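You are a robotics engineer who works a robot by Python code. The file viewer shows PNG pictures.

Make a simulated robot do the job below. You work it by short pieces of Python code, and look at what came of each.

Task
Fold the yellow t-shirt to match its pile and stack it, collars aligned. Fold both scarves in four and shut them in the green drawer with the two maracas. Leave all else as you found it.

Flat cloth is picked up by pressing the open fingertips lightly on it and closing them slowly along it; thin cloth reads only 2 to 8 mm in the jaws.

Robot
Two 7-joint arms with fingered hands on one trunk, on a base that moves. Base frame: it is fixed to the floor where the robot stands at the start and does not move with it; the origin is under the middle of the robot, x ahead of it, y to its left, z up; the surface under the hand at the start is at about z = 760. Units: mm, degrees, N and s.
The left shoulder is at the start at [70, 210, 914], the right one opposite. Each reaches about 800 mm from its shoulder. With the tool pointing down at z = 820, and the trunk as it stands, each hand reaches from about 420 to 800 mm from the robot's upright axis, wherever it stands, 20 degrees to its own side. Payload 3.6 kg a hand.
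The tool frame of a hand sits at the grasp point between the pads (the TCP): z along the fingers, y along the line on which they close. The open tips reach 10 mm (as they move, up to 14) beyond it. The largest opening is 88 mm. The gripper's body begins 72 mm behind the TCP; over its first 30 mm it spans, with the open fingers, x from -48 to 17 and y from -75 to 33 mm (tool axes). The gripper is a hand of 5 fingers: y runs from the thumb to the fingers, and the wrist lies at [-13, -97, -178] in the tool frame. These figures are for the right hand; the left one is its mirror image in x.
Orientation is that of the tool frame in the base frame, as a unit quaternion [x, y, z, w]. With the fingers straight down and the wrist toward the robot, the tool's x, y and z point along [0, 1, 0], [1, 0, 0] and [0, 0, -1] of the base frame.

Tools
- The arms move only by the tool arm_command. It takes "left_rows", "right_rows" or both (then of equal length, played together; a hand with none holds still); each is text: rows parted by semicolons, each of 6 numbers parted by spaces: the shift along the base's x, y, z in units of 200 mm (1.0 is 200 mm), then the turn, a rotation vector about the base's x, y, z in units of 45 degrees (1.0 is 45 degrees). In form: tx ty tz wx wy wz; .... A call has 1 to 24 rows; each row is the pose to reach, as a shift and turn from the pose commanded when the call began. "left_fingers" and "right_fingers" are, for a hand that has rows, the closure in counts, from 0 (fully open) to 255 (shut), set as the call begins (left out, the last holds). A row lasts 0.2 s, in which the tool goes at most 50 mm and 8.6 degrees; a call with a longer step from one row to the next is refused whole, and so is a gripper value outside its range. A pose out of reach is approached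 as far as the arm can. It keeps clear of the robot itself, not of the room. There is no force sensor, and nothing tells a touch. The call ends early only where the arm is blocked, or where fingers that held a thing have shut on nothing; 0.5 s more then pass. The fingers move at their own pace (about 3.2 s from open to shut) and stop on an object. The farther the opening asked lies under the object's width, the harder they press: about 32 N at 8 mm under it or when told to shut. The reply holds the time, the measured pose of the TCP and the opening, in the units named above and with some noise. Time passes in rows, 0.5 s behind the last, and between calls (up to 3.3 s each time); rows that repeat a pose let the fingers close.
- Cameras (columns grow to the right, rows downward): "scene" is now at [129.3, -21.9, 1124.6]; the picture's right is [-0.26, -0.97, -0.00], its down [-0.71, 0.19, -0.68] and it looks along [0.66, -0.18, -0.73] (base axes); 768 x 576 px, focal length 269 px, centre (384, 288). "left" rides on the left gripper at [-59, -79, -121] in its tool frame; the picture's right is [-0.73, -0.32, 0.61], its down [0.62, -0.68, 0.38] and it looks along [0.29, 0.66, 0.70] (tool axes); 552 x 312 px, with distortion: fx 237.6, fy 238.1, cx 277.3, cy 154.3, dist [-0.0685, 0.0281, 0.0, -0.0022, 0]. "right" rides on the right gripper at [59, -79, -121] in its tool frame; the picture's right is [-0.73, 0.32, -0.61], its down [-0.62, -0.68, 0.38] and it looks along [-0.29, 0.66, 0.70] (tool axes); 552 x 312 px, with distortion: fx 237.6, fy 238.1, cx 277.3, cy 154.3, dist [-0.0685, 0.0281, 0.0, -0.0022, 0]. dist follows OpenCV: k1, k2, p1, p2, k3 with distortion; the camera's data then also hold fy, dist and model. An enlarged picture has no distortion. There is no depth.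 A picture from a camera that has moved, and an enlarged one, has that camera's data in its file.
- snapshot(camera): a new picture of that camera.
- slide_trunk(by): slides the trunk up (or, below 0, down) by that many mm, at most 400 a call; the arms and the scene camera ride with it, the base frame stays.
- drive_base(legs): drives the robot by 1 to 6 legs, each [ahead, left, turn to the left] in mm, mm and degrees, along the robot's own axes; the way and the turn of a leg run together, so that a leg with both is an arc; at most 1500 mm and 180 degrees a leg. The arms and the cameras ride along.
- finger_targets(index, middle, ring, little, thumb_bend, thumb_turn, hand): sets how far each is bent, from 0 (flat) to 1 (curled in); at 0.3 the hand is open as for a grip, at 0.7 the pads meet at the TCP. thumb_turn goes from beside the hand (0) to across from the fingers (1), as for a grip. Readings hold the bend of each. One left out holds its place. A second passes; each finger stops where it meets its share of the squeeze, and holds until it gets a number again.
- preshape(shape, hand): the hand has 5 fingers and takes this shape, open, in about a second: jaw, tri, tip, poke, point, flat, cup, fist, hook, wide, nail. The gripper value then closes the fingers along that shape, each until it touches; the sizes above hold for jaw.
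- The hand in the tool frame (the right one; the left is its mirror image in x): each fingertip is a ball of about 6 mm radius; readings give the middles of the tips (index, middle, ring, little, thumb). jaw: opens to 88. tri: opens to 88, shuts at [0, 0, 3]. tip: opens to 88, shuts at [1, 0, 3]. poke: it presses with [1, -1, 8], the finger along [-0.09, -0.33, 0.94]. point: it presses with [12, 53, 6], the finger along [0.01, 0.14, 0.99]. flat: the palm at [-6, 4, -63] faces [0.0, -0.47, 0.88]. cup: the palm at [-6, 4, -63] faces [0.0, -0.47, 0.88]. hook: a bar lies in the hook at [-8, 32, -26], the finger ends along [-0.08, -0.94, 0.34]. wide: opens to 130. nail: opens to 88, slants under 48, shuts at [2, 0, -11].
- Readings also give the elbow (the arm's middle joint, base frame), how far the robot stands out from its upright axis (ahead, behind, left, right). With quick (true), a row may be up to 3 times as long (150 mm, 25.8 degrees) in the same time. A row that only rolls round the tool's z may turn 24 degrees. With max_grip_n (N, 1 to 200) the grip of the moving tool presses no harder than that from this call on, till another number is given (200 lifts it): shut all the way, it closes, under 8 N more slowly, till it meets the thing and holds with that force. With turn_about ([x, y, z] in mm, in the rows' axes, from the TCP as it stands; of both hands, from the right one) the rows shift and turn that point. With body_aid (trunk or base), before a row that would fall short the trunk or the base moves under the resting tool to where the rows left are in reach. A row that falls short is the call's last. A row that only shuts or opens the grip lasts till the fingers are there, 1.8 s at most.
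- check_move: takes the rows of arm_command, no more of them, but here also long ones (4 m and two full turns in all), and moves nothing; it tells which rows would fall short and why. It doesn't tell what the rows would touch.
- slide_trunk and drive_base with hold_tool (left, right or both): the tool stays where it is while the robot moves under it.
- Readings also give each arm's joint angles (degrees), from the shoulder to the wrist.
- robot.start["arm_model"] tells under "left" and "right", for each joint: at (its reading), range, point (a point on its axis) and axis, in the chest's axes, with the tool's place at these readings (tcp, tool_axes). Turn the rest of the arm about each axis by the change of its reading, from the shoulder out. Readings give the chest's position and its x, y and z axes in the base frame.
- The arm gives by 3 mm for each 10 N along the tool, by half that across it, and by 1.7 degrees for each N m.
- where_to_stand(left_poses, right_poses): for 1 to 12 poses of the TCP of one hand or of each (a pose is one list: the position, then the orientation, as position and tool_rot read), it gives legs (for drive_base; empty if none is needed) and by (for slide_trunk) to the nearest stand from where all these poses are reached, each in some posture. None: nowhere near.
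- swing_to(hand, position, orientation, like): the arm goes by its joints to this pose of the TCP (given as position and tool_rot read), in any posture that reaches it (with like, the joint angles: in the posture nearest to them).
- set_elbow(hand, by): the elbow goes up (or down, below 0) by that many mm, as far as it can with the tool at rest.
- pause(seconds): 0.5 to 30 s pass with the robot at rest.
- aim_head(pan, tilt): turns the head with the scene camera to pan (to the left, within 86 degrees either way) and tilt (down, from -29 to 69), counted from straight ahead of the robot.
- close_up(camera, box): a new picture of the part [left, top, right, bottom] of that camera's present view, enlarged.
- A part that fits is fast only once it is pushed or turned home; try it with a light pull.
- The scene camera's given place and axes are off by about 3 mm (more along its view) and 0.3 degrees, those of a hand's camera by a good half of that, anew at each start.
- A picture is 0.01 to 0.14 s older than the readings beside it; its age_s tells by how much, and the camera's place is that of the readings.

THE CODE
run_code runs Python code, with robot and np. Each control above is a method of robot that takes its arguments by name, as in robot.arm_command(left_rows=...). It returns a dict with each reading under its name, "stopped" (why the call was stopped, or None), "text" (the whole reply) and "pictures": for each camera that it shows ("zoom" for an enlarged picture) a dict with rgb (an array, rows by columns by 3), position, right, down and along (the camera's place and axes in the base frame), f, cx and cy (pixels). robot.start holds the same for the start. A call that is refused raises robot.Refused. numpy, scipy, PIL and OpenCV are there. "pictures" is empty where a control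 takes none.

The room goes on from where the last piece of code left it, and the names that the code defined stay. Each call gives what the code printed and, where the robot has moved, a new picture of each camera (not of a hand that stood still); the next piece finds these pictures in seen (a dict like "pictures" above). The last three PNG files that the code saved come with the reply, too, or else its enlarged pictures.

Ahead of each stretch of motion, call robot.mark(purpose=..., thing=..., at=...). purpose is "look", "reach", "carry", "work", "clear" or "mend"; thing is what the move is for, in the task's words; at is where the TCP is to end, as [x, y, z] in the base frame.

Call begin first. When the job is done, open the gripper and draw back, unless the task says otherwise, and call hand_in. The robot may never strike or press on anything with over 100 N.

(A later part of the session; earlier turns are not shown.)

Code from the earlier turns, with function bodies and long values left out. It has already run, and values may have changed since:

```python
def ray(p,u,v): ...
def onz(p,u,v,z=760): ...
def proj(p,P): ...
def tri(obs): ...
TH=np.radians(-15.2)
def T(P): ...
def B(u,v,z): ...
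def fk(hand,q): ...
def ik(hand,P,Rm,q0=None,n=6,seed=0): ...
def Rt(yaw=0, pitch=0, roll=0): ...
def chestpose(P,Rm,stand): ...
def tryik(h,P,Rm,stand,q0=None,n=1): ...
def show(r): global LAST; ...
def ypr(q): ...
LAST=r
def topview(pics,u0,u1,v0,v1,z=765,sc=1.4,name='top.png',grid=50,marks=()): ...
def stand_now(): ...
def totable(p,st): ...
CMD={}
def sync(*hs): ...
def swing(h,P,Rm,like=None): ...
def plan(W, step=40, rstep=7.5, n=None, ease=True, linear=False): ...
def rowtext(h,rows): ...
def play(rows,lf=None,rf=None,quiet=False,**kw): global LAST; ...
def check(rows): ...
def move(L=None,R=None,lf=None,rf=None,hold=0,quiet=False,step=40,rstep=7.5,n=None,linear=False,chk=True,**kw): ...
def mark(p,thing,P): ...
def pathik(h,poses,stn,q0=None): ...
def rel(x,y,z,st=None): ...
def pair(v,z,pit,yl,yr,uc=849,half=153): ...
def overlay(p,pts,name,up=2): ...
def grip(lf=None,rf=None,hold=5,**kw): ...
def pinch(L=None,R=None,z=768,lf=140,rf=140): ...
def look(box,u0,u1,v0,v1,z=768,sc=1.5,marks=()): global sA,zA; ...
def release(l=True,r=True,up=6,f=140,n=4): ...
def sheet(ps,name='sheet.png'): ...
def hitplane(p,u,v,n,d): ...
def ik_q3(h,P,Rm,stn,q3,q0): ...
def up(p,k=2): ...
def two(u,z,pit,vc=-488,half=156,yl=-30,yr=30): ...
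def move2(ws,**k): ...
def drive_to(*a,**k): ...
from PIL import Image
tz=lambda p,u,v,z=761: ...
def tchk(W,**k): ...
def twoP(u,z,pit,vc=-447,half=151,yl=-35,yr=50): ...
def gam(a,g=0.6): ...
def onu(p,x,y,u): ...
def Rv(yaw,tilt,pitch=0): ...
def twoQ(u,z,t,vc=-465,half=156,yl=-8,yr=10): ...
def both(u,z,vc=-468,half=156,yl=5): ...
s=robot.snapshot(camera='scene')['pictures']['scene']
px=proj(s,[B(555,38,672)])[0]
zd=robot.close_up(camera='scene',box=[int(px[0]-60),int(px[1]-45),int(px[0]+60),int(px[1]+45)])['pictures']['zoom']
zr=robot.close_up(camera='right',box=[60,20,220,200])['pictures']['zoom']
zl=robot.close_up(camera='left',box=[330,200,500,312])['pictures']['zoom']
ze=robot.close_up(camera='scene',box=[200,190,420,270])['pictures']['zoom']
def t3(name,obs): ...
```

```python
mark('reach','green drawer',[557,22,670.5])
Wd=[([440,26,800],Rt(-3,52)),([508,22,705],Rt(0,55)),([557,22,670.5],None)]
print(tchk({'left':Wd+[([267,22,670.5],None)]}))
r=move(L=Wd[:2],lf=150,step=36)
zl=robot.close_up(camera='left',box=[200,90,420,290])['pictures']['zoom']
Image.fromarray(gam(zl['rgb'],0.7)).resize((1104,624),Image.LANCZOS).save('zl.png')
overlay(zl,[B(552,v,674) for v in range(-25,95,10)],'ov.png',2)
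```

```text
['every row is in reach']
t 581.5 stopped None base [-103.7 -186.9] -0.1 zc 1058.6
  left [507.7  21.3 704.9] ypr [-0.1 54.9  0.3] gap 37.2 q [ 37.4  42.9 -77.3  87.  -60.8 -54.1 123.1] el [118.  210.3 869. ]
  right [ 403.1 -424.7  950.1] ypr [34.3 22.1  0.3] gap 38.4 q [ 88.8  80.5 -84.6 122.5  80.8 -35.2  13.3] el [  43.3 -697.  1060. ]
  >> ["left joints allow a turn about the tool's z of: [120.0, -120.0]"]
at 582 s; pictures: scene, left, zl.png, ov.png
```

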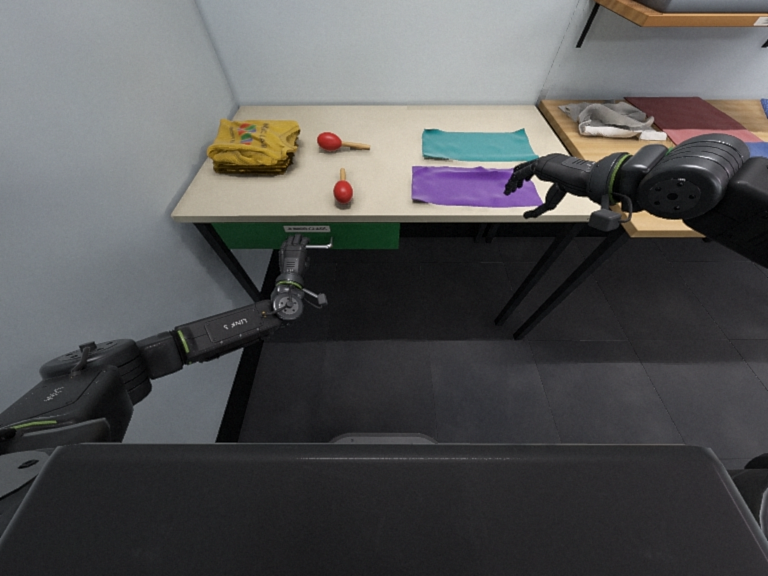

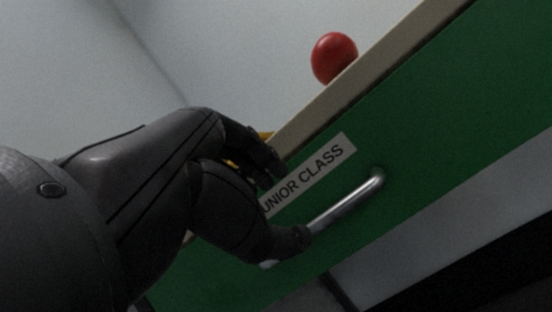

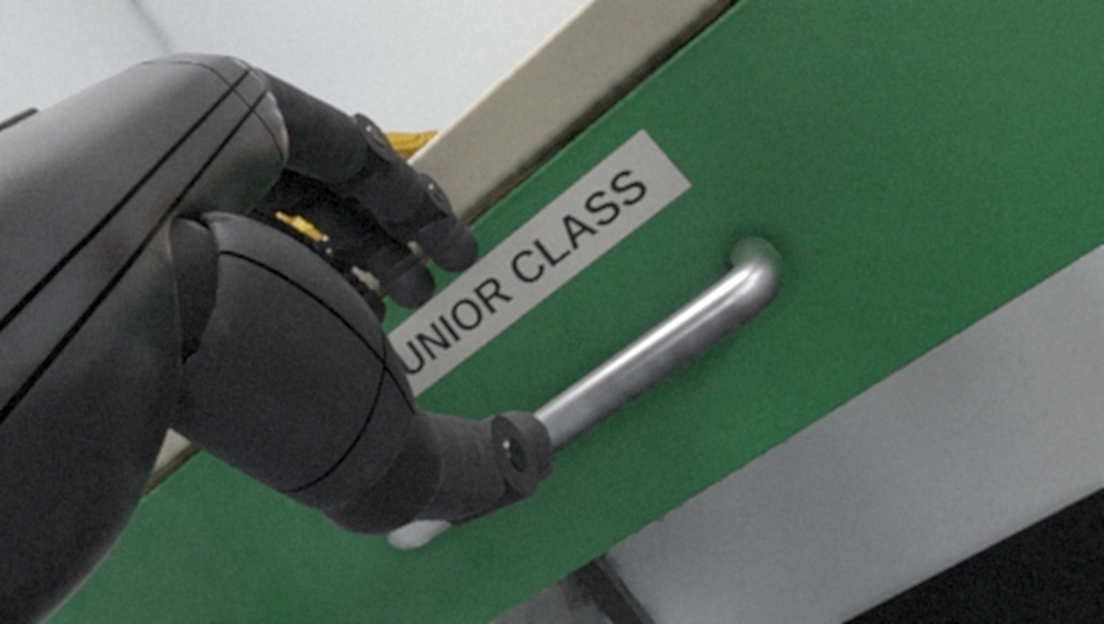

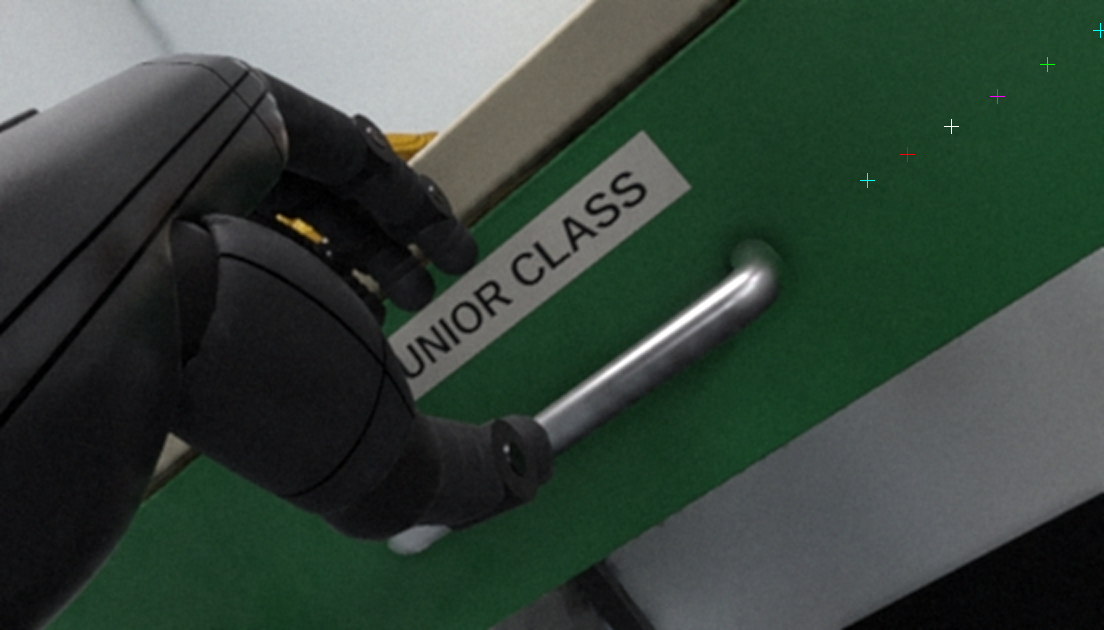

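```python
for u in [548,552,556]: print(onu(zl,650/2,366/2,u),onu(zl,560/2,425/2,u))
t3('label TR',[(zd,534,154),(zl,643/2,129/2),(zr,510/2,234/2)])
t3('label BR',[(zd,541,190),(zl,692/2,185/2),(zr,493/2,258/2)])
```

```text
[548.    4.3 668.9] [548.   33.2 669.6]
[552.    5.2 668.1] [552.   34.7 668.8]
[556.    6.1 667.2] [556.   36.2 667.9]
label TR [589.9 -31.3 719.3] [3.3 1.5 2.5]
label BR [589.  -31.2 697.6] [3.6 1.7 2.8]
at 582 s; pictures: none, as the robot has not moved
```

```python
r=move(L=[([560,22,665.5],None)],step=18,quiet=True)
r=grip(255,None,hold=1,max_grip_n=22)
print(r['left_fingertips'])
mark('work','green drawer',[380,22,665.5])
r=move(L=[([380,22,665.5],None)],step=20,linear=True)
zs=robot.close_up(camera='scene',box=[130,180,430,360])['pictures']['zoom']
Image.fromarray(gam(zs['rgb'],0.8)).save('z.png')
```

```text
t 585.4 stopped None base [-103.6 -186.9] -0.1 zc 1058.5
  left [561.2  21.7 664.5] ypr [-0.1 54.8  0.3] gap 0.0 q [ 40.6  31.5 -77.7  63.3 -69.4 -47.7 136.2] el [148.9 157.6 853. ]
  right [ 403.9 -424.8  949.5] ypr [34.3 22.1  0.3] gap 38.4 q [ 88.8  80.5 -84.6 122.5  80.8 -35.2  13.3] el [  43.3 -697.  1060. ]
  >> ["left joints allow a turn about the tool's z of: [130.0, -210.0]"]
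[[-6.1, 2.3, 2.8], [8.5, 0.1, 2.3], [22.6, 2.5, -0.7], [36.0, 11.1, -11.3], [0.2, -4.6, 1.7]]
t 588.0 stopped None base [-103.7 -186.9] -0.1 zc 1058.7
  left [380.9  20.8 664.5] ypr [-0.2 54.8  0.2] gap 0.0 q [ 23.3  49.9 -81.  100.4 -70.7 -68.3 124.5] el [ 55.6 237.9 859. ]
  right [ 403.7 -424.8  949.7] ypr [34.3 22.1  0.3] gap 38.4 q [ 88.8  80.5 -84.7 122.5  80.8 -35.1  13.3] el [  44.2 -696.8 1060. ]
  >> ["left joints allow a turn about the tool's z of: [120.0, -130.0]"]
at 588 s; pictures: scene, left, z.png
```

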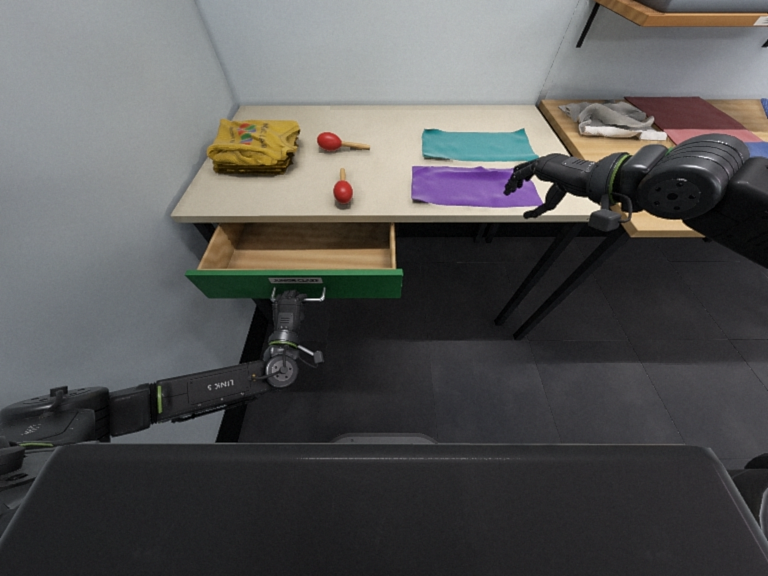

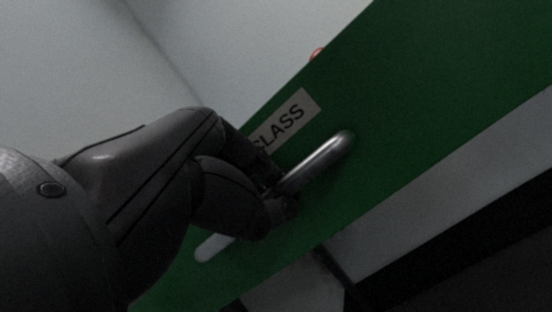

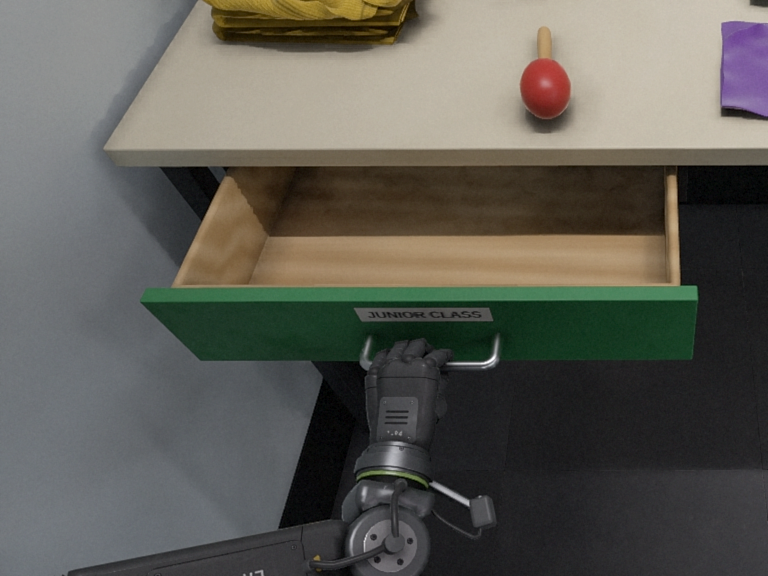

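```python
mark('work','green drawer',[280,22,665.5])
r=move(L=[([280,22,665.5],None)],step=14,linear=True)
zs=robot.close_up(camera='scene',box=[130,180,430,360])['pictures']['zoom']
Image.fromarray(gam(zs['rgb'],0.8)).save('z.png')
```

```text
t 590.3 stopped None base [-103.7 -186.9] -0.1 zc 1058.7
  left [280.7  20.6 664.7] ypr [-0.3 54.7  0.4] gap 0.0 q [ -3.5  52.4 -64.1 110.8 -85.3 -68.7 121.2] el [-35.6 249.4 851. ]
  right [ 403.6 -424.9  949.6] ypr [34.3 22.1  0.3] gap 38.4 q [ 88.8  80.4 -84.7 122.4  80.8 -35.1  13.3] el [  44.2 -696.8 1060. ]
  >> ["left joints allow a turn about the tool's z of: [90.0, -130.0]"]
at 590 s; pictures: scene, left, z.png
```

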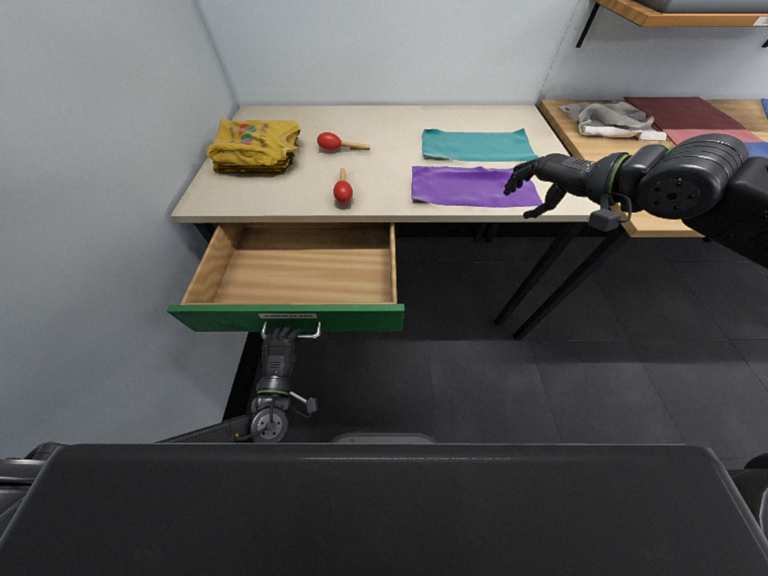

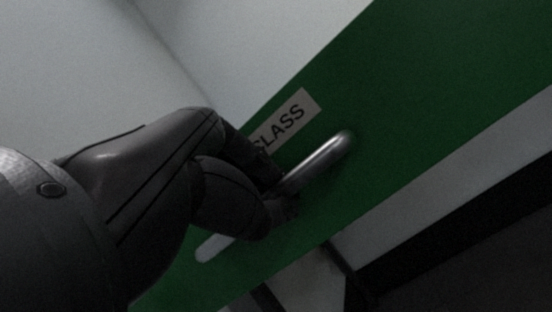

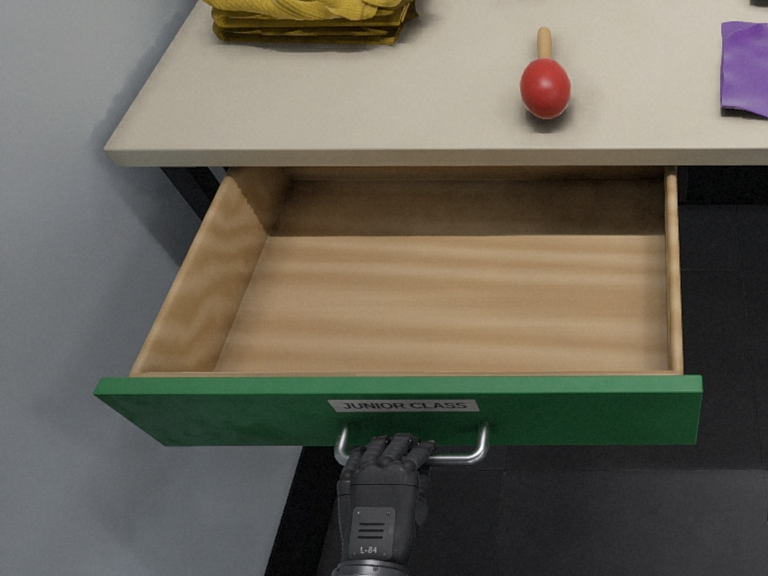

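```python
nV=B(0,1,0)-B(0,0,0)
def onv(p,x,y,v): 
    d=ray(p,x,y);o=p['position'];t=(v-T(o)[1])/(nV@d);return T(o+t*d)
print('front top',[tz(zs,x,y,733).round() for x,y in [(95,394),(702,392),(102,378),(701,376)]])
for zt in [715,722,728]:
    print(zt,'R wall in/out',[tz(zs,x,y,zt).round() for x,y in [(670,370),(683,370),(665,175),(677,175)]],'L wall out/in',[tz(zs,x,y,zt).round() for x,y in [(131,372),(143,372),(226,175),(236,175)]])
for vl in [262,268,274]:
    print(vl,'floor line',[onv(zs,x,y,vl).round() for x,y in [(214,372),(268,237),(291,182)]])
print('back floor', tz(zs,480,180,625), 'shadow',tz(zs,480,236,625))
print(T(zs['position']))
```

```text
front top [array([309., 293., 733.]), array([ 311., -234.,  733.]), array([325., 294., 733.]), array([ 327., -234.,  733.])]
715 R wall in/out [array([ 344., -207.,  715.]), array([ 344., -219.,  715.]), array([ 599., -206.,  715.]), array([ 599., -219.,  715.])] L wall out/in [array([342., 287., 715.]), array([342., 276., 715.]), array([600., 288., 715.]), array([600., 277., 715.])]
722 R wall in/out [array([ 340., -207.,  722.]), array([ 340., -219.,  722.]), array([ 592., -206.,  722.]), array([ 592., -219.,  722.])] L wall out/in [array([338., 280., 722.]), array([338., 270., 722.]), array([592., 282., 722.]), array([592., 271., 722.])]
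728 R wall in/out [array([ 336., -207.,  728.]), array([ 336., -219.,  728.]), array([ 585., -206.,  728.]), array([ 585., -219.,  728.])] L wall out/in [array([334., 275., 728.]), array([334., 264., 728.]), array([586., 277., 728.]), array([586., 266., 728.])]
262 floor line [array([384., 262., 645.]), array([568., 262., 647.]), array([660., 262., 647.])]
268 floor line [array([389., 268., 637.]), array([575., 268., 639.]), array([669., 268., 639.])]
274 floor line [array([393., 274., 629.]), array([582., 274., 631.]), array([677., 274., 630.])]
back floor [686.4  32.6 625. ] shadow [589.1  19.2 625. ]
[  18.2 -189.5 1257.7]
at 590 s; pictures: none, as the robot has not moved
```

```python
qL=np.array([80,45,-75,100,105,-60,-45.]);qR=np.array([80,30,-80,70,110,-55,-45.])
def rep(stn,L,R):
    for h,(P,Rm),q0 in [('left',L,qL),('right',R,qR)]:
        e,q,m,el=tryik(h,np.array(P,float),Rm,stn,q0=q0)
        print('  ',h,P,'err',round(e,1),q.round(),'m',round(m),'el',totable(el,stn).round())
print('pick');rep((205,-450,0,1058),([640,-450,767],Rt(-90,0)),([778,-455,767],Rt(90,0)))
for stn in [(-40,-175,8,980),(-40,-175,0,980)]:
    print(stn)
    rep(stn,([380,-205,835],Rt(-90,0)),([518,-205,835],Rt(90,0)))
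    rep(stn,([380,-20,662],Rt(-90,15)),([518,-20,662],Rt(90,-15)))
print(tchk({'left':[([255,22,685],None),([250,0,800],Rt(-15,42)),([300,-110,875],Rt(-55,18)),([336,-185,885],Rt(-88,0))],'right':[CMD['right'],([420,-390,935],Rt(48,17)),([455,-320,905],Rt(70,8)),([474,-270,885],Rt(88,0))]}))
```

```text
pick
   left [640, -450, 767] err 0.0 [ 74.  34. -90. 105.  89. -50. -25.] m 31 el [532. -89. 982.]
   right [778, -455, 767] err 0.0 [ 76.  19. -87.  63. 109. -59. -56.] m 22 el [ 564. -732.  988.]
(-40, -175, 8, 980)
   left [380, -205, 835] err 0.0 [ 96.  20. -92. 101. 108. -54. -21.] m 27 el [ 281.  162. 1012.]
   right [518, -205, 835] err 0.0 [ 96.  41. -93.  85. 119. -63. -44.] m 18 el [ 329. -514. 1005.]
   left [380, -20, 662] err 0.0 [ 55.  49. -74.  98. 115. -55. -70.] m 26 el [154. 281. 859.]
   right [518, -20, 662] err 0.0 [ 78.  -3. -94.  44.  98. -62. -39.] m 19 el [ 345. -287.  916.]
(-40, -175, 0, 980)
   left [380, -205, 835] err 0.0 [ 97.  31. -92. 109. 105. -53. -15.] m 28 el [ 303.  171. 1012.]
   right [518, -205, 835] err 0.0 [ 95.  27. -93.  75. 121. -64. -48.] m 17 el [ 313. -498. 1006.]
   left [380, -20, 662] err 0.0 [ 45.  60. -64. 105. 114. -53. -69.] m 28 el [161. 289. 864.]
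   right [518, -20, 662] err 4.7 [ 76. -23. -90.  17.  99. -65. -54.] m 0 el [ 291. -238.  916.]
['left hand would fall short: row 4, 5, 6, 7, 8, 9, 10, 11, 12, 13, 14, 15, 16 (row 4: joint 4 at its end (1 is at the shoulder); short by 12.0 mm and 2.0 degrees; another posture of the arm reaches the last pose; with body_aid the robot looks for a place from w']
at 590 s; pictures: scene
```

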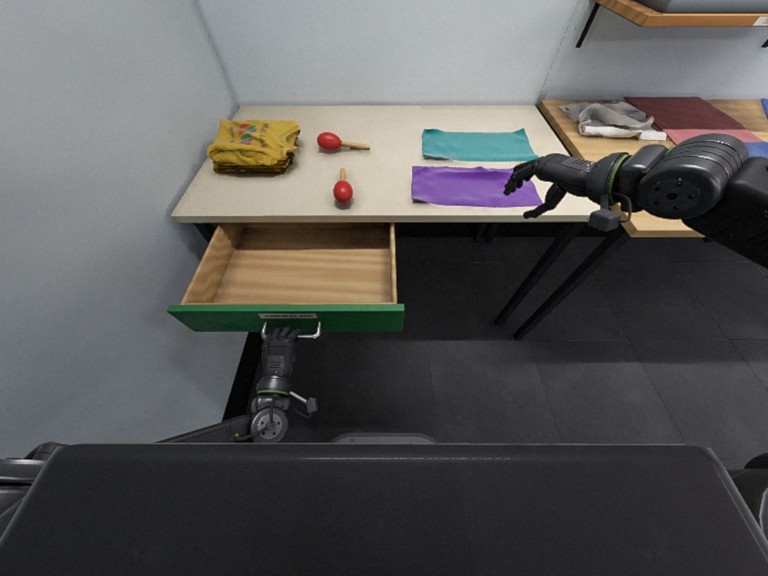

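```python
WL=[([258,22,681],None),([275,20,765],Rt(-10,33)),([380,-10,830],Rt(-40,16)),([350,-175,885],Rt(-88,0))]
WR=[(CMD['right'][0]+[2,5,0],Rt(37,21)),([420,-390,935],Rt(48,17)),([455,-320,905],Rt(70,8)),([490,-250,885],Rt(88,0))]
res=tchk({'left':WL,'right':WR});print(res)
if 'every row' in res[0]:
    mark('clear','green drawer',[350,-175,885])
    r=grip(140,None,hold=1,quiet=True)
    r=move(L=WL,R=WR,lf=135,rf=135,step=36)
```

```text
['every row is in reach']
t 595.7 stopped None base [-103.7 -186.9] -0.1 zc 1058.7
  left [ 350.  -175.4  885.3] ypr [-88.1  -0.2  -0. ] gap 40.1 q [ 74.6  34.7 -69.6 106.6  93.1 -69.6 -20.5] el [225.2 174.1 998. ]
  right [ 490.1 -250.4  885. ] ypr [88.   0.2  0. ] gap 40.1 q [ 87.1  26.4 -83.4  66.  114.3 -69.7 -53.1] el [ 251.5 -509.9 1048. ]
  >> ["left joints allow a turn about the tool's z of: [70.0, -170.0]", "right joints allow a turn about the tool's z of: [160.0, -20.0]"]
at 596 s; pictures: scene, right, left
```

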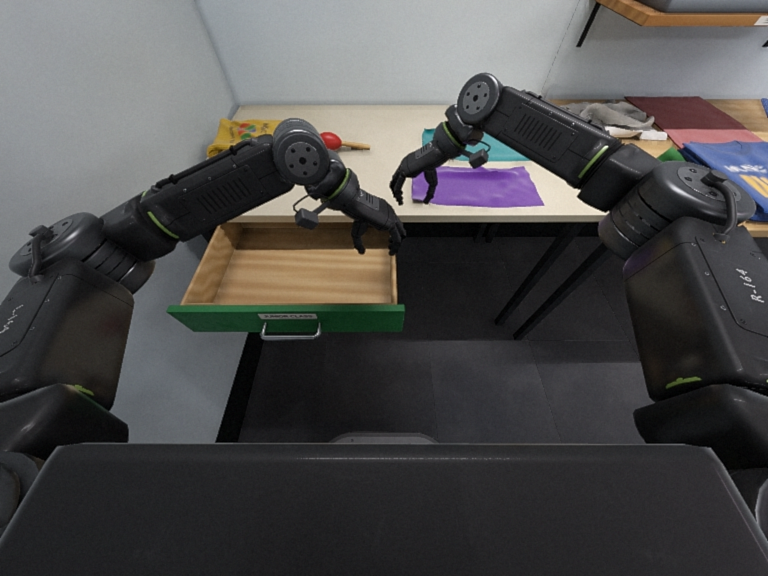

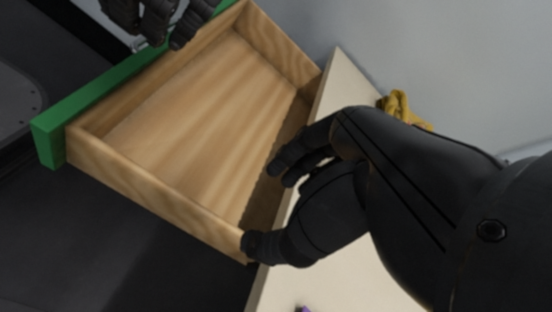

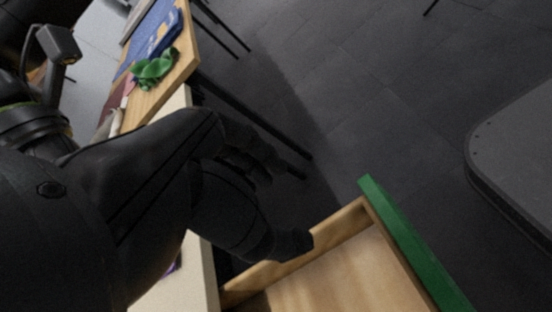

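```python
Rp,Lp,Sp=seen['right'],seen['left'],seen['scene']
# floor line along left wall seen from the right hand camera, and the right wall top
for x,y in [(236,28),(270,60),(300,92)]: print('left floor',onv(Rp,x,y,269).round())
for x,y in [(200,60),(150,100),(112,131)]: print('front floor',onu(Rp,x,y,340).round())
t3('front inner R top',[(zs,670,372),(Rp,78,125),(Lp,363,203)])
t3('panel R top near',[(zs,702,392),(Rp,31,122),(Lp,367,174)])
def drive_via(pts,**k):
    x,y,h=LAST['robot x, y, heading'];cur=np.array([x,y]);legs=[]
    for u,v,hd in pts:
        P=B(u,v,0)[:2]-cur;dh=(hd+np.degrees(TH))-h;a=np.radians(h)
        d=np.array([[np.cos(a),np.sin(a)],[-np.sin(a),np.cos(a)]])@P;t=np.radians(dh)
        if abs(t)>1e-4: d=np.linalg.solve(np.array([[np.sin(t),-(1-np.cos(t))],[1-np.cos(t),np.sin(t)]])/t,d)
        legs.append([float(d[0]),float(d[1]),float(dh)]);cur=B(u,v,0)[:2];h+=dh
    r=robot.drive_base(legs=legs,**k);show(r);sync()
    if r['stopped']: raise RuntimeError('drive stopped')
    return r
mark('reach','purple scarf',[645,-460,885])
r=drive_via([(40,-455,0),(192,-470,0)])
look(None,570,900,-700,-220,z=765,sc=1.8)
```

```text
left floor [343. 269. 642.]
left floor [462. 269. 643.]
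left floor [586. 269. 635.]
front floor [340. 106. 620.]
front floor [340. -74. 640.]
front floor [ 340. -162.  650.]
front inner R top [ 334.4 -209.   724.1] [2.5 3.5 1.1]
panel R top near [ 310.6 -234.8  730.5] [1.3 2.3 1.6]
t 599.3 stopped None base [ 193.3 -466.4] 0.0 zc 1058.7
  left [ 648.4 -452.5  884.5] ypr [-88.   -0.1  -0.1] gap 40.1 q [ 74.5  34.8 -69.6 106.5  93.2 -69.5 -20.5] el [ 521.2 -102.9  997. ]
  right [ 788.6 -527.2  884. ] ypr [88.   0.1  0. ] gap 40.1 q [ 87.1  26.3 -83.4  65.8 114.3 -69.7 -53.1] el [ 549.4 -786.5 1048. ]
at 599 s; pictures: scene, right, left, top.png, z.png
```

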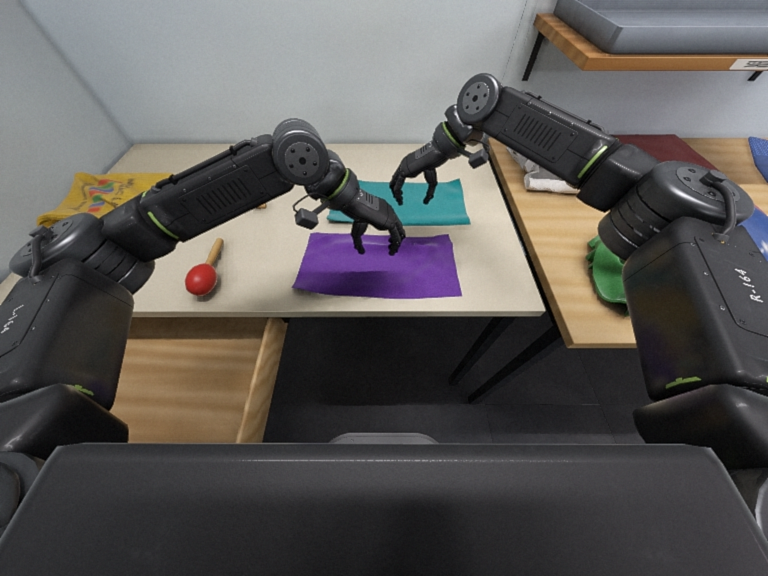

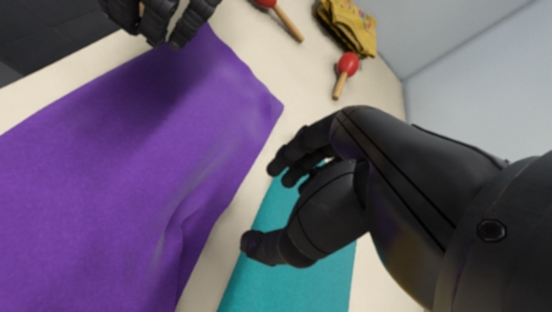

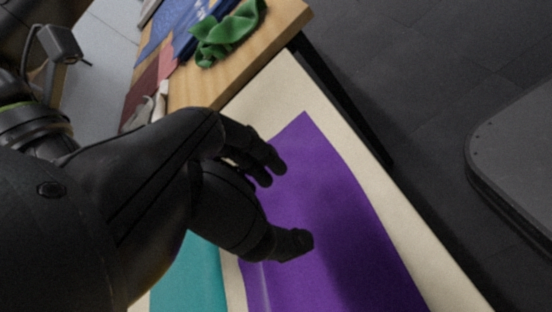

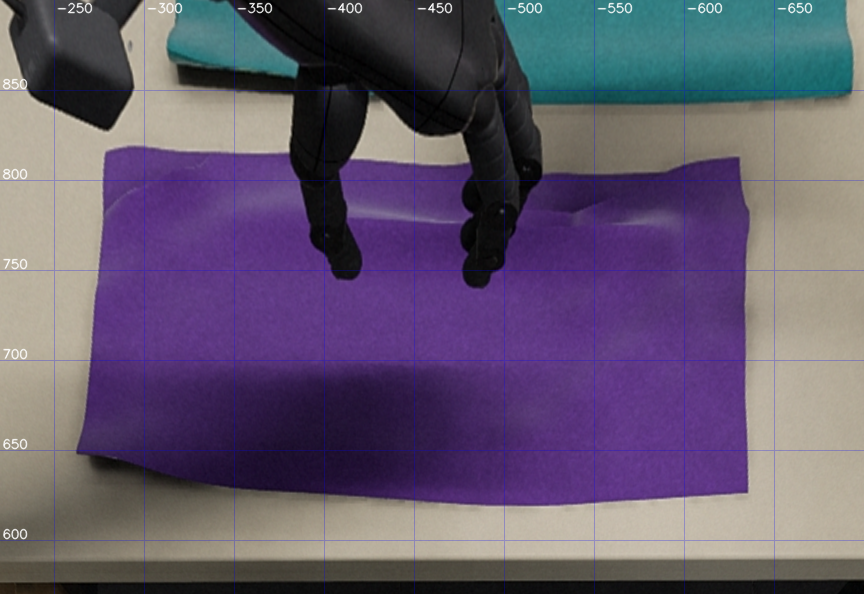

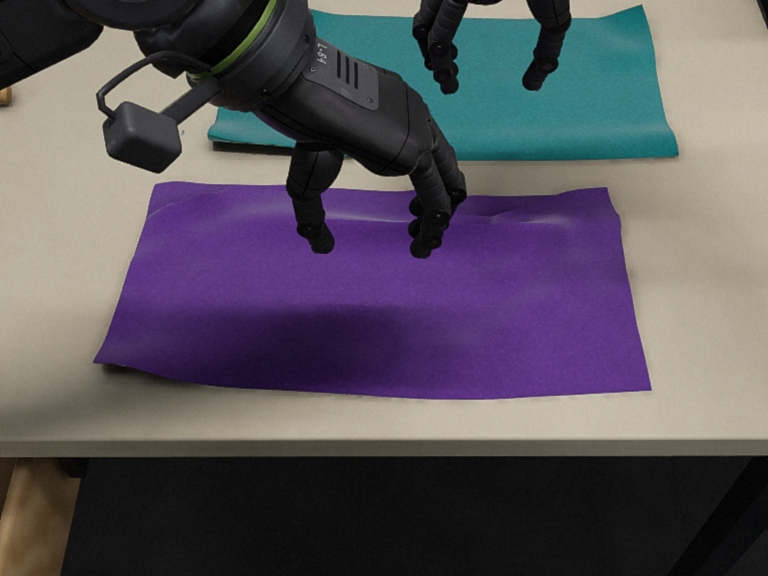

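```python
mark('reach','purple scarf',[642,-450,767.5])
r=move(L=[([642,-450,810],Rt(-91,0.8)),([642,-450,767.5],None)],R=[([780,-457,810],Rt(89,0.8)),([780,-455,767.5],None)],step=24,quiet=True)
print(r['left_position'][2],r['right_position'][2])
r=grip(255,255,hold=1,max_grip_n=15)
print(r['left_fingertips'],r['right_fingertips'])
mark('work','purple scarf',[642,-450,850])
r=move(L=[([642,-450,850],None)],R=[([781,-455,850],None)],step=20)
look(None,570,900,-700,-220,z=765,sc=1.5)
```

```text
771.1 770.8
t 604.3 stopped None base [ 193.3 -466.4] 0.0 zc 1059.2
  left [ 641.  -450.2  771.7] ypr [-90.7   0.5   0.4] gap 0.0 q [ 62.2  35.2 -74.6 103.2  85.7 -60.3 -31. ] el [ 500.1 -101.4  942. ]
  right [ 778.3 -454.3  771.2] ypr [89.   1.  -0.2] gap 0.0 q [ 76.4  15.6 -86.5  58.4 109.8 -58.5 -56.7] el [ 557.  -730.5  990. ]
  >> ["left joints allow a turn about the tool's z of: [100.0, -70.0]", "right joints allow a turn about the tool's z of: [70.0, -20.0]"]
[[-4.8, 0.9, 2.1], [7.8, 2.1, 3.7], [23.1, -0.7, 0.6], [36.5, 0.0, -10.0], [1.2, -10.5, 4.8]] [[4.3, 5.1, 3.2], [-10.9, -0.8, 2.8], [-24.2, -1.7, 0.5], [-35.4, 0.1, -9.4], [0.8, -7.6, 2.3]]
t 606.7 stopped None base [ 193.3 -466.4] 0.0 zc 1059.1
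  left [ 641.3 -449.4  850.6] ypr [-90.8   1.    0.3] gap 0.0 q [ 70.2  36.2 -71.  107.2  92.  -66.3 -25.7] el [512.4 -97.1 979. ]
  right [ 780.1 -454.7  850.6] ypr [89.   0.9  0. ] gap 0.0 q [ 84.1  17.6 -84.9  63.1 111.5 -63.8 -50.3] el [ 562.1 -741.6 1031. ]
  >> ["left joints allow a turn about the tool's z of: [80.0, -190.0]", "right joints allow a turn about the tool's z of: [70.0, -20.0]"]
at 607 s; pictures: scene, right, left, top.png, z.png
```

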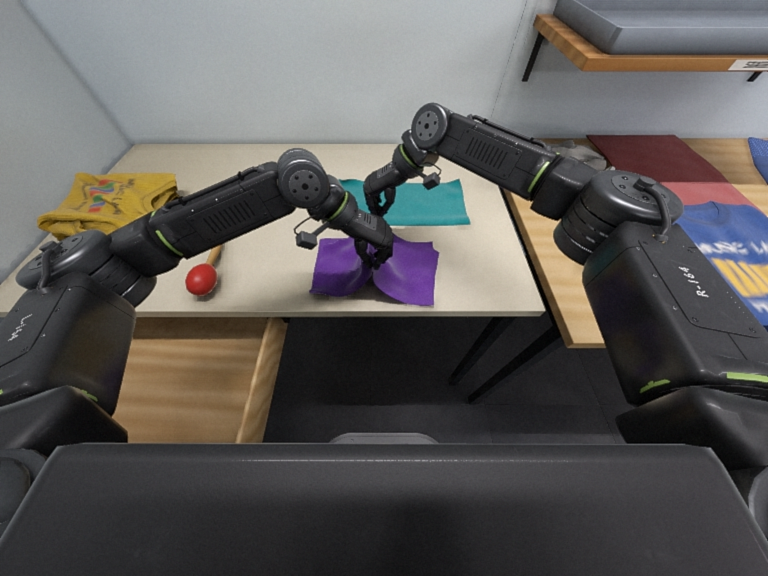

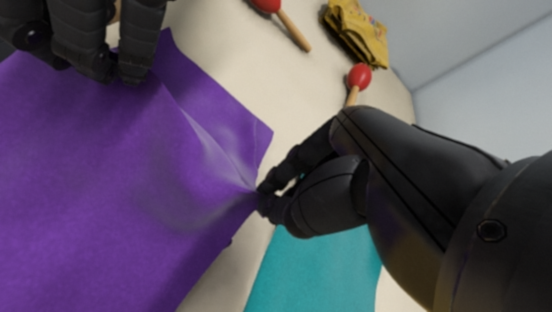

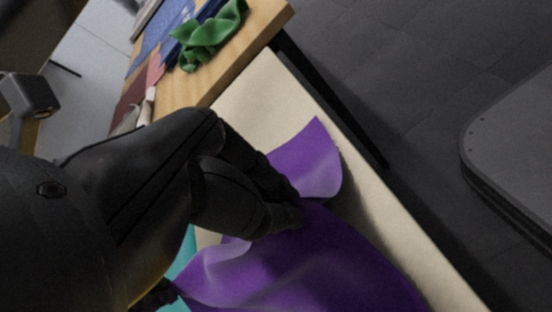

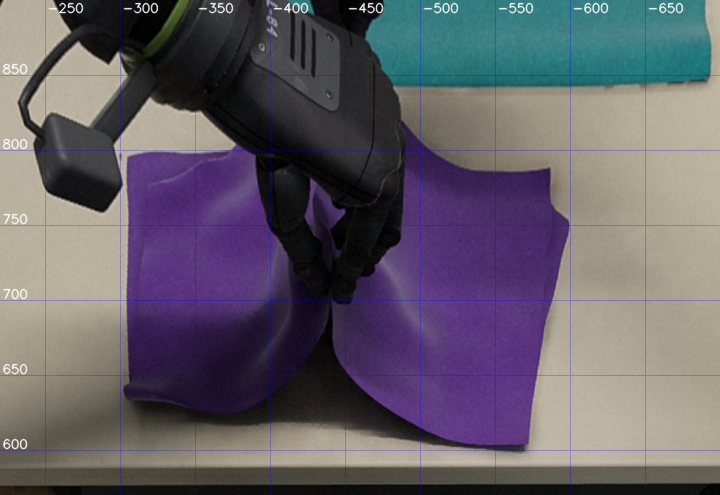

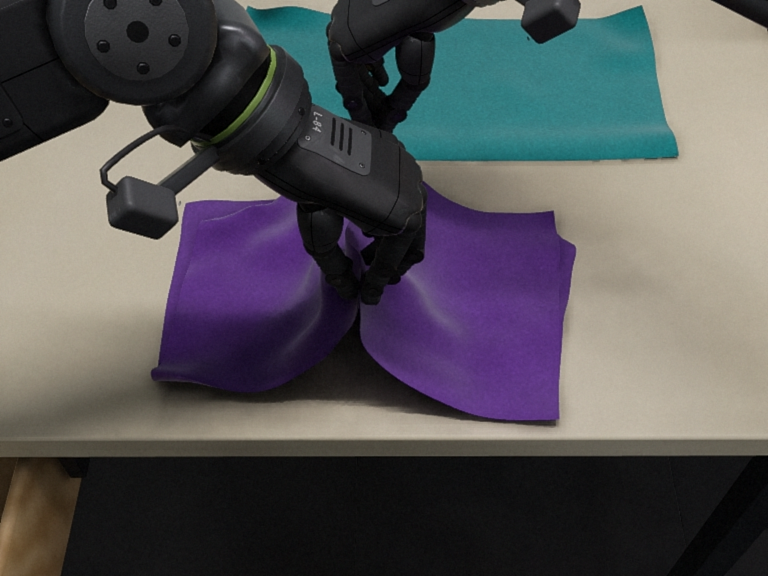

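```python
zr=robot.close_up(camera='right',box=[130,90,330,312])['pictures']['zoom']
Image.fromarray(gam(zr['rgb'],0.7)).resize((1104,624),Image.LANCZOS).save('zr.png')
zl=robot.close_up(camera='left',box=[110,170,380,312])['pictures']['zoom']
Image.fromarray(gam(zl['rgb'],0.6)).resize((1104,624),Image.LANCZOS).save('zl.png')
z1=robot.close_up(camera='scene',box=[305,225,445,312])['pictures']['zoom']
Image.fromarray(gam(z1['rgb'],0.55)).save('z1.png')
print(LAST['left_fingertips'],LAST['right_fingertips'])
```

```text
[[-4.8, 0.9, 2.1], [7.8, 2.1, 3.7], [24.5, -1.2, 0.9], [36.5, 0.0, -10.0], [1.2, -10.5, 4.8]] [[3.9, 6.4, 5.0], [-9.5, -3.5, 2.6], [-24.2, -1.7, 0.5], [-35.4, 0.1, -9.4], [0.0, -2.2, 1.4]]
at 607 s; pictures: zr.png, zl.png, z1.png
```

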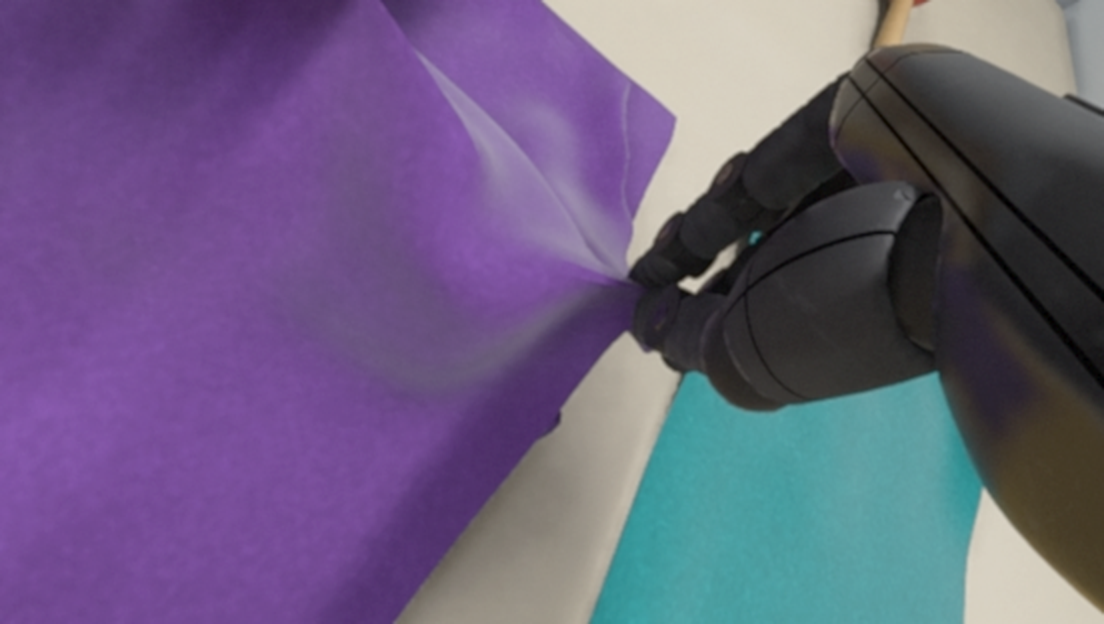

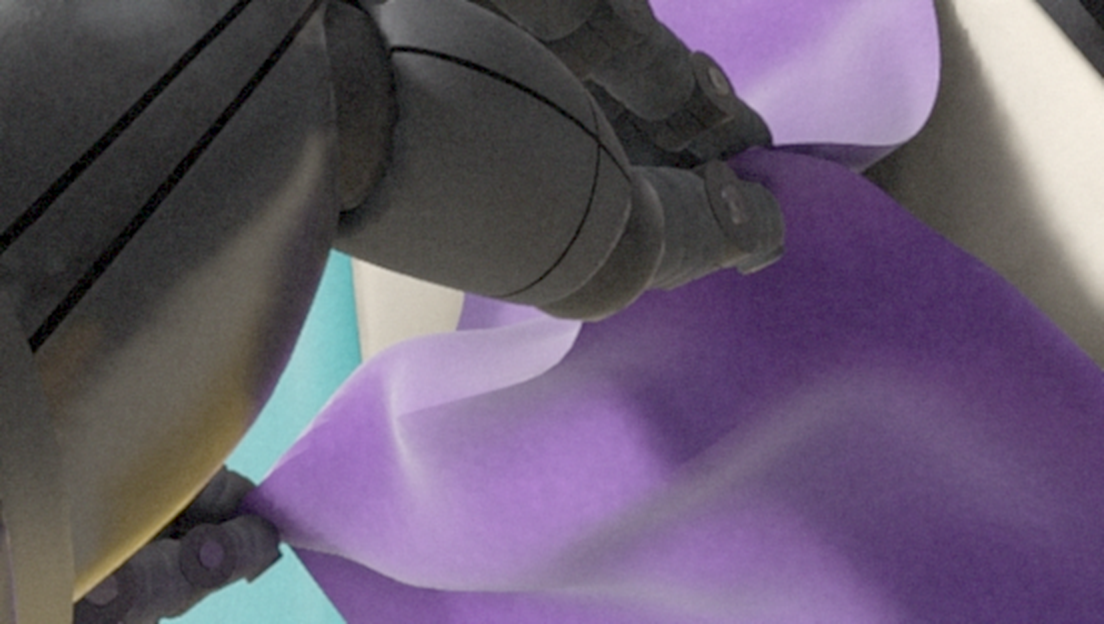

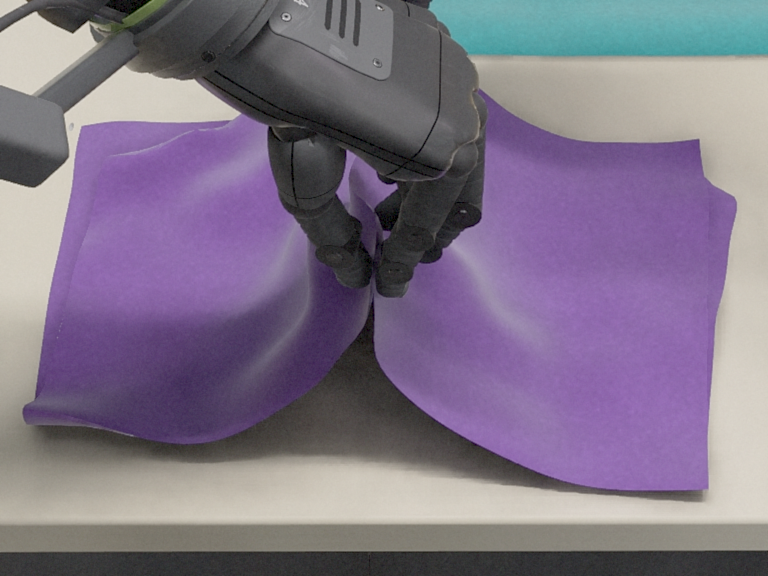

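```python
mark('mend','purple scarf',[768,-455,835])
r=move(L=[([642,-450,838],None)],R=[([772,-455,838],None)],rf=125,n=8)
zr=robot.close_up(camera='right',box=[130,90,330,312])['pictures']['zoom']
Image.fromarray(gam(zr['rgb'],0.7)).resize((1104,624),Image.LANCZOS).save('zr.png')
zl=robot.close_up(camera='left',box=[110,170,380,312])['pictures']['zoom']
Image.fromarray(gam(zl['rgb'],0.6)).resize((1104,624),Image.LANCZOS).save('zl.png')
z1=robot.close_up(camera='scene',box=[305,205,445,312])['pictures']['zoom']
Image.fromarray(gam(z1['rgb'],0.55)).save('z1.png')
```

```text
t 608.9 stopped None base [ 193.3 -466.4] 0.0 zc 1059.2
  left [ 641.6 -450.1  838.8] ypr [-90.8   1.    0.3] gap 0.0 q [ 69.   36.1 -71.6 106.8  91.  -65.3 -26.4] el [511.4 -97.3 973. ]
  right [ 771.4 -454.6  838.5] ypr [89.   0.9  0. ] gap 44.4 q [ 82.8  19.  -85.4  66.4 110.3 -62.  -49. ] el [ 559.8 -748.4 1024. ]
  >> ["left joints allow a turn about the tool's z of: [80.0, -200.0]", "right joints allow a turn about the tool's z of: [70.0, -30.0]"]
at 609 s; pictures: scene, right, left, zr.png, zl.png, z1.png
```

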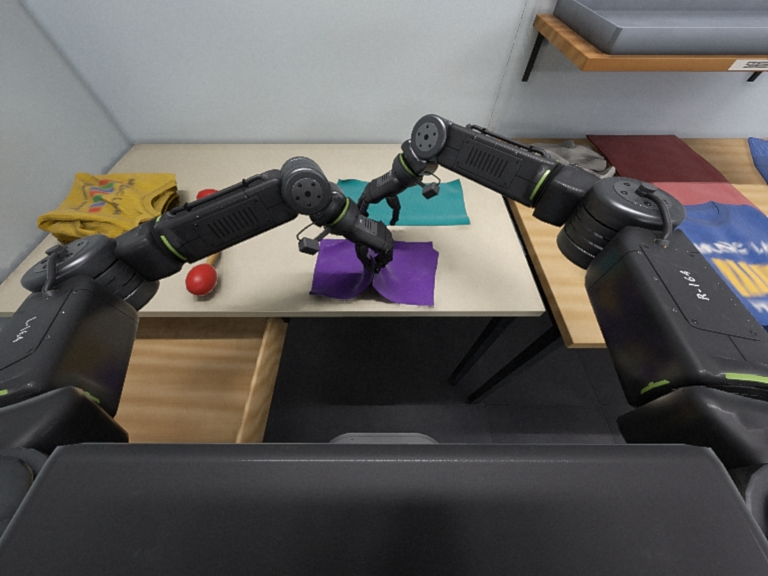

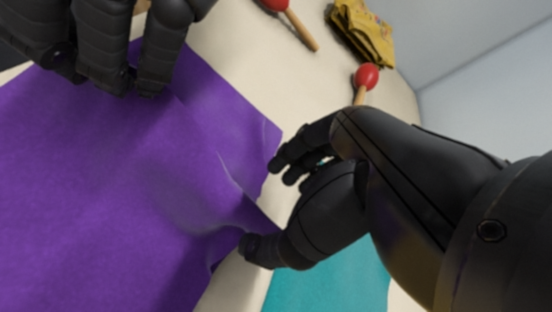

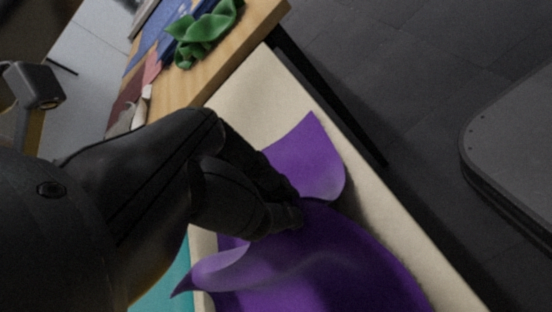

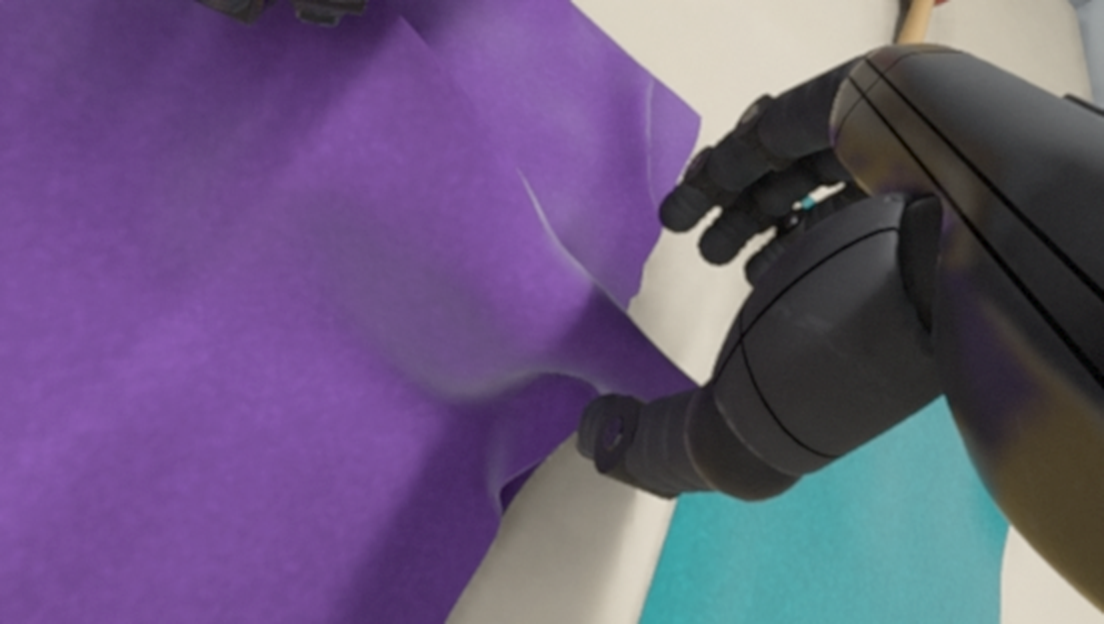

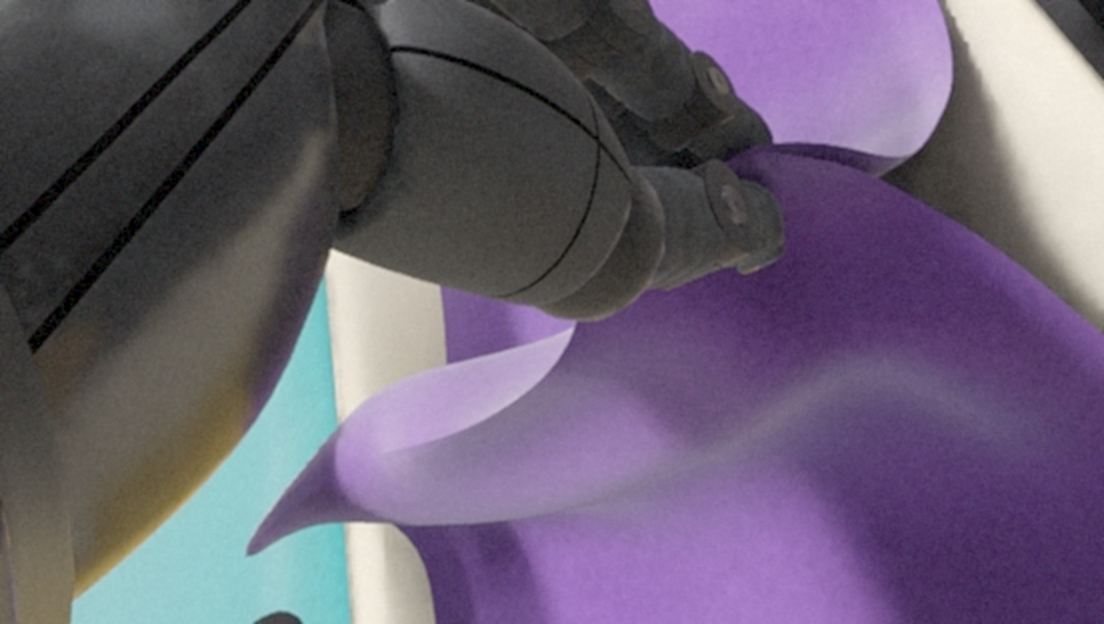

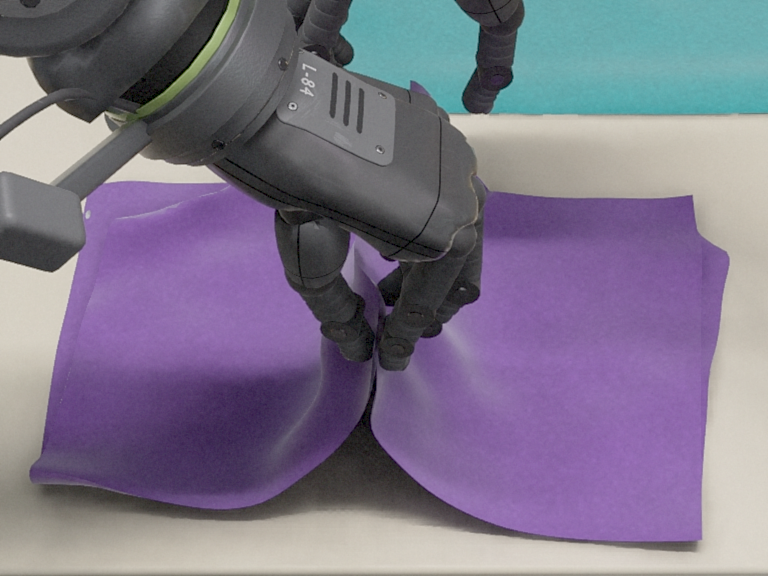

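```python
t3('spike',[(zl,248/2,555/2),(z1,412,82)])
mark('mend','purple scarf',[764,-455,790])
r=move(L=[([642,-450,828],None)],R=[([764,-455,790],None)],step=14,quiet=True)
r=grip(None,255,hold=1,max_grip_n=15)
print(r['right_fingertips'])
mark('work','purple scarf',[642,-450,900])
r=move(L=[([642,-450,840],None),([642,-450,905],None)],R=[([766,-455,820],None),([768,-455,885],None)],step=20)
zr=robot.close_up(camera='right',box=[130,90,330,312])['pictures']['zoom']
Image.fromarray(gam(zr['rgb'],0.7)).resize((1104,624),Image.LANCZOS).save('zr.png')
zl=robot.close_up(camera='left',box=[110,170,380,312])['pictures']['zoom']
Image.fromarray(gam(zl['rgb'],0.6)).resize((1104,624),Image.LANCZOS).save('zl.png')
z1=robot.close_up(camera='scene',box=[305,185,445,312])['pictures']['zoom']
Image.fromarray(gam(z1['rgb'],0.55)).save('z1.png')
```

```text
spike [ 805.7 -457.3  816.4] [1.4 1.4]
t 613.1 stopped None base [ 193.3 -466.4] 0.0 zc 1059.2
  left [ 641.7 -449.7  828.2] ypr [-90.8   1.    0.3] gap 0.0 q [ 67.9  36.1 -72.  106.5  90.2 -64.5 -27.2] el [509.2 -96.9 968. ]
  right [ 763.5 -454.4  790.7] ypr [89.   0.9  0. ] gap 0.0 q [ 77.7  19.2 -86.   66.9 107.6 -58.3 -50.5] el [ 555.  -749.7  998. ]
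  >> ["right joints allow a turn about the tool's z of: [80.0, -30.0]"]
[[7.1, 3.7, 4.1], [-11.2, 1.5, 5.6], [-23.5, -0.6, 0.0], [-36.2, 0.2, -9.9], [-0.3, -8.2, 3.9]]
t 615.1 stopped None base [ 193.3 -466.4] 0.0 zc 1058.8
  left [ 641.8 -449.5  905.6] ypr [-90.8   1.    0.3] gap 0.0 q [ 78.8  36.3 -71.5 107.3  98.7 -68.5 -23.1] el [ 521.6  -96.6 1017. ]
  right [ 767.3 -454.6  885.4] ypr [89.   0.9  0. ] gap 0.0 q [ 87.   19.9 -83.7  68.7 111.3 -65.5 -45.3] el [ 560.2 -753.5 1047. ]
  >> ["left joints allow a turn about the tool's z of: [60.0, -180.0]", "right joints allow a turn about the tool's z of: [80.0, -20.0]"]
at 615 s; pictures: scene, right, left, zr.png, zl.png, z1.png
```

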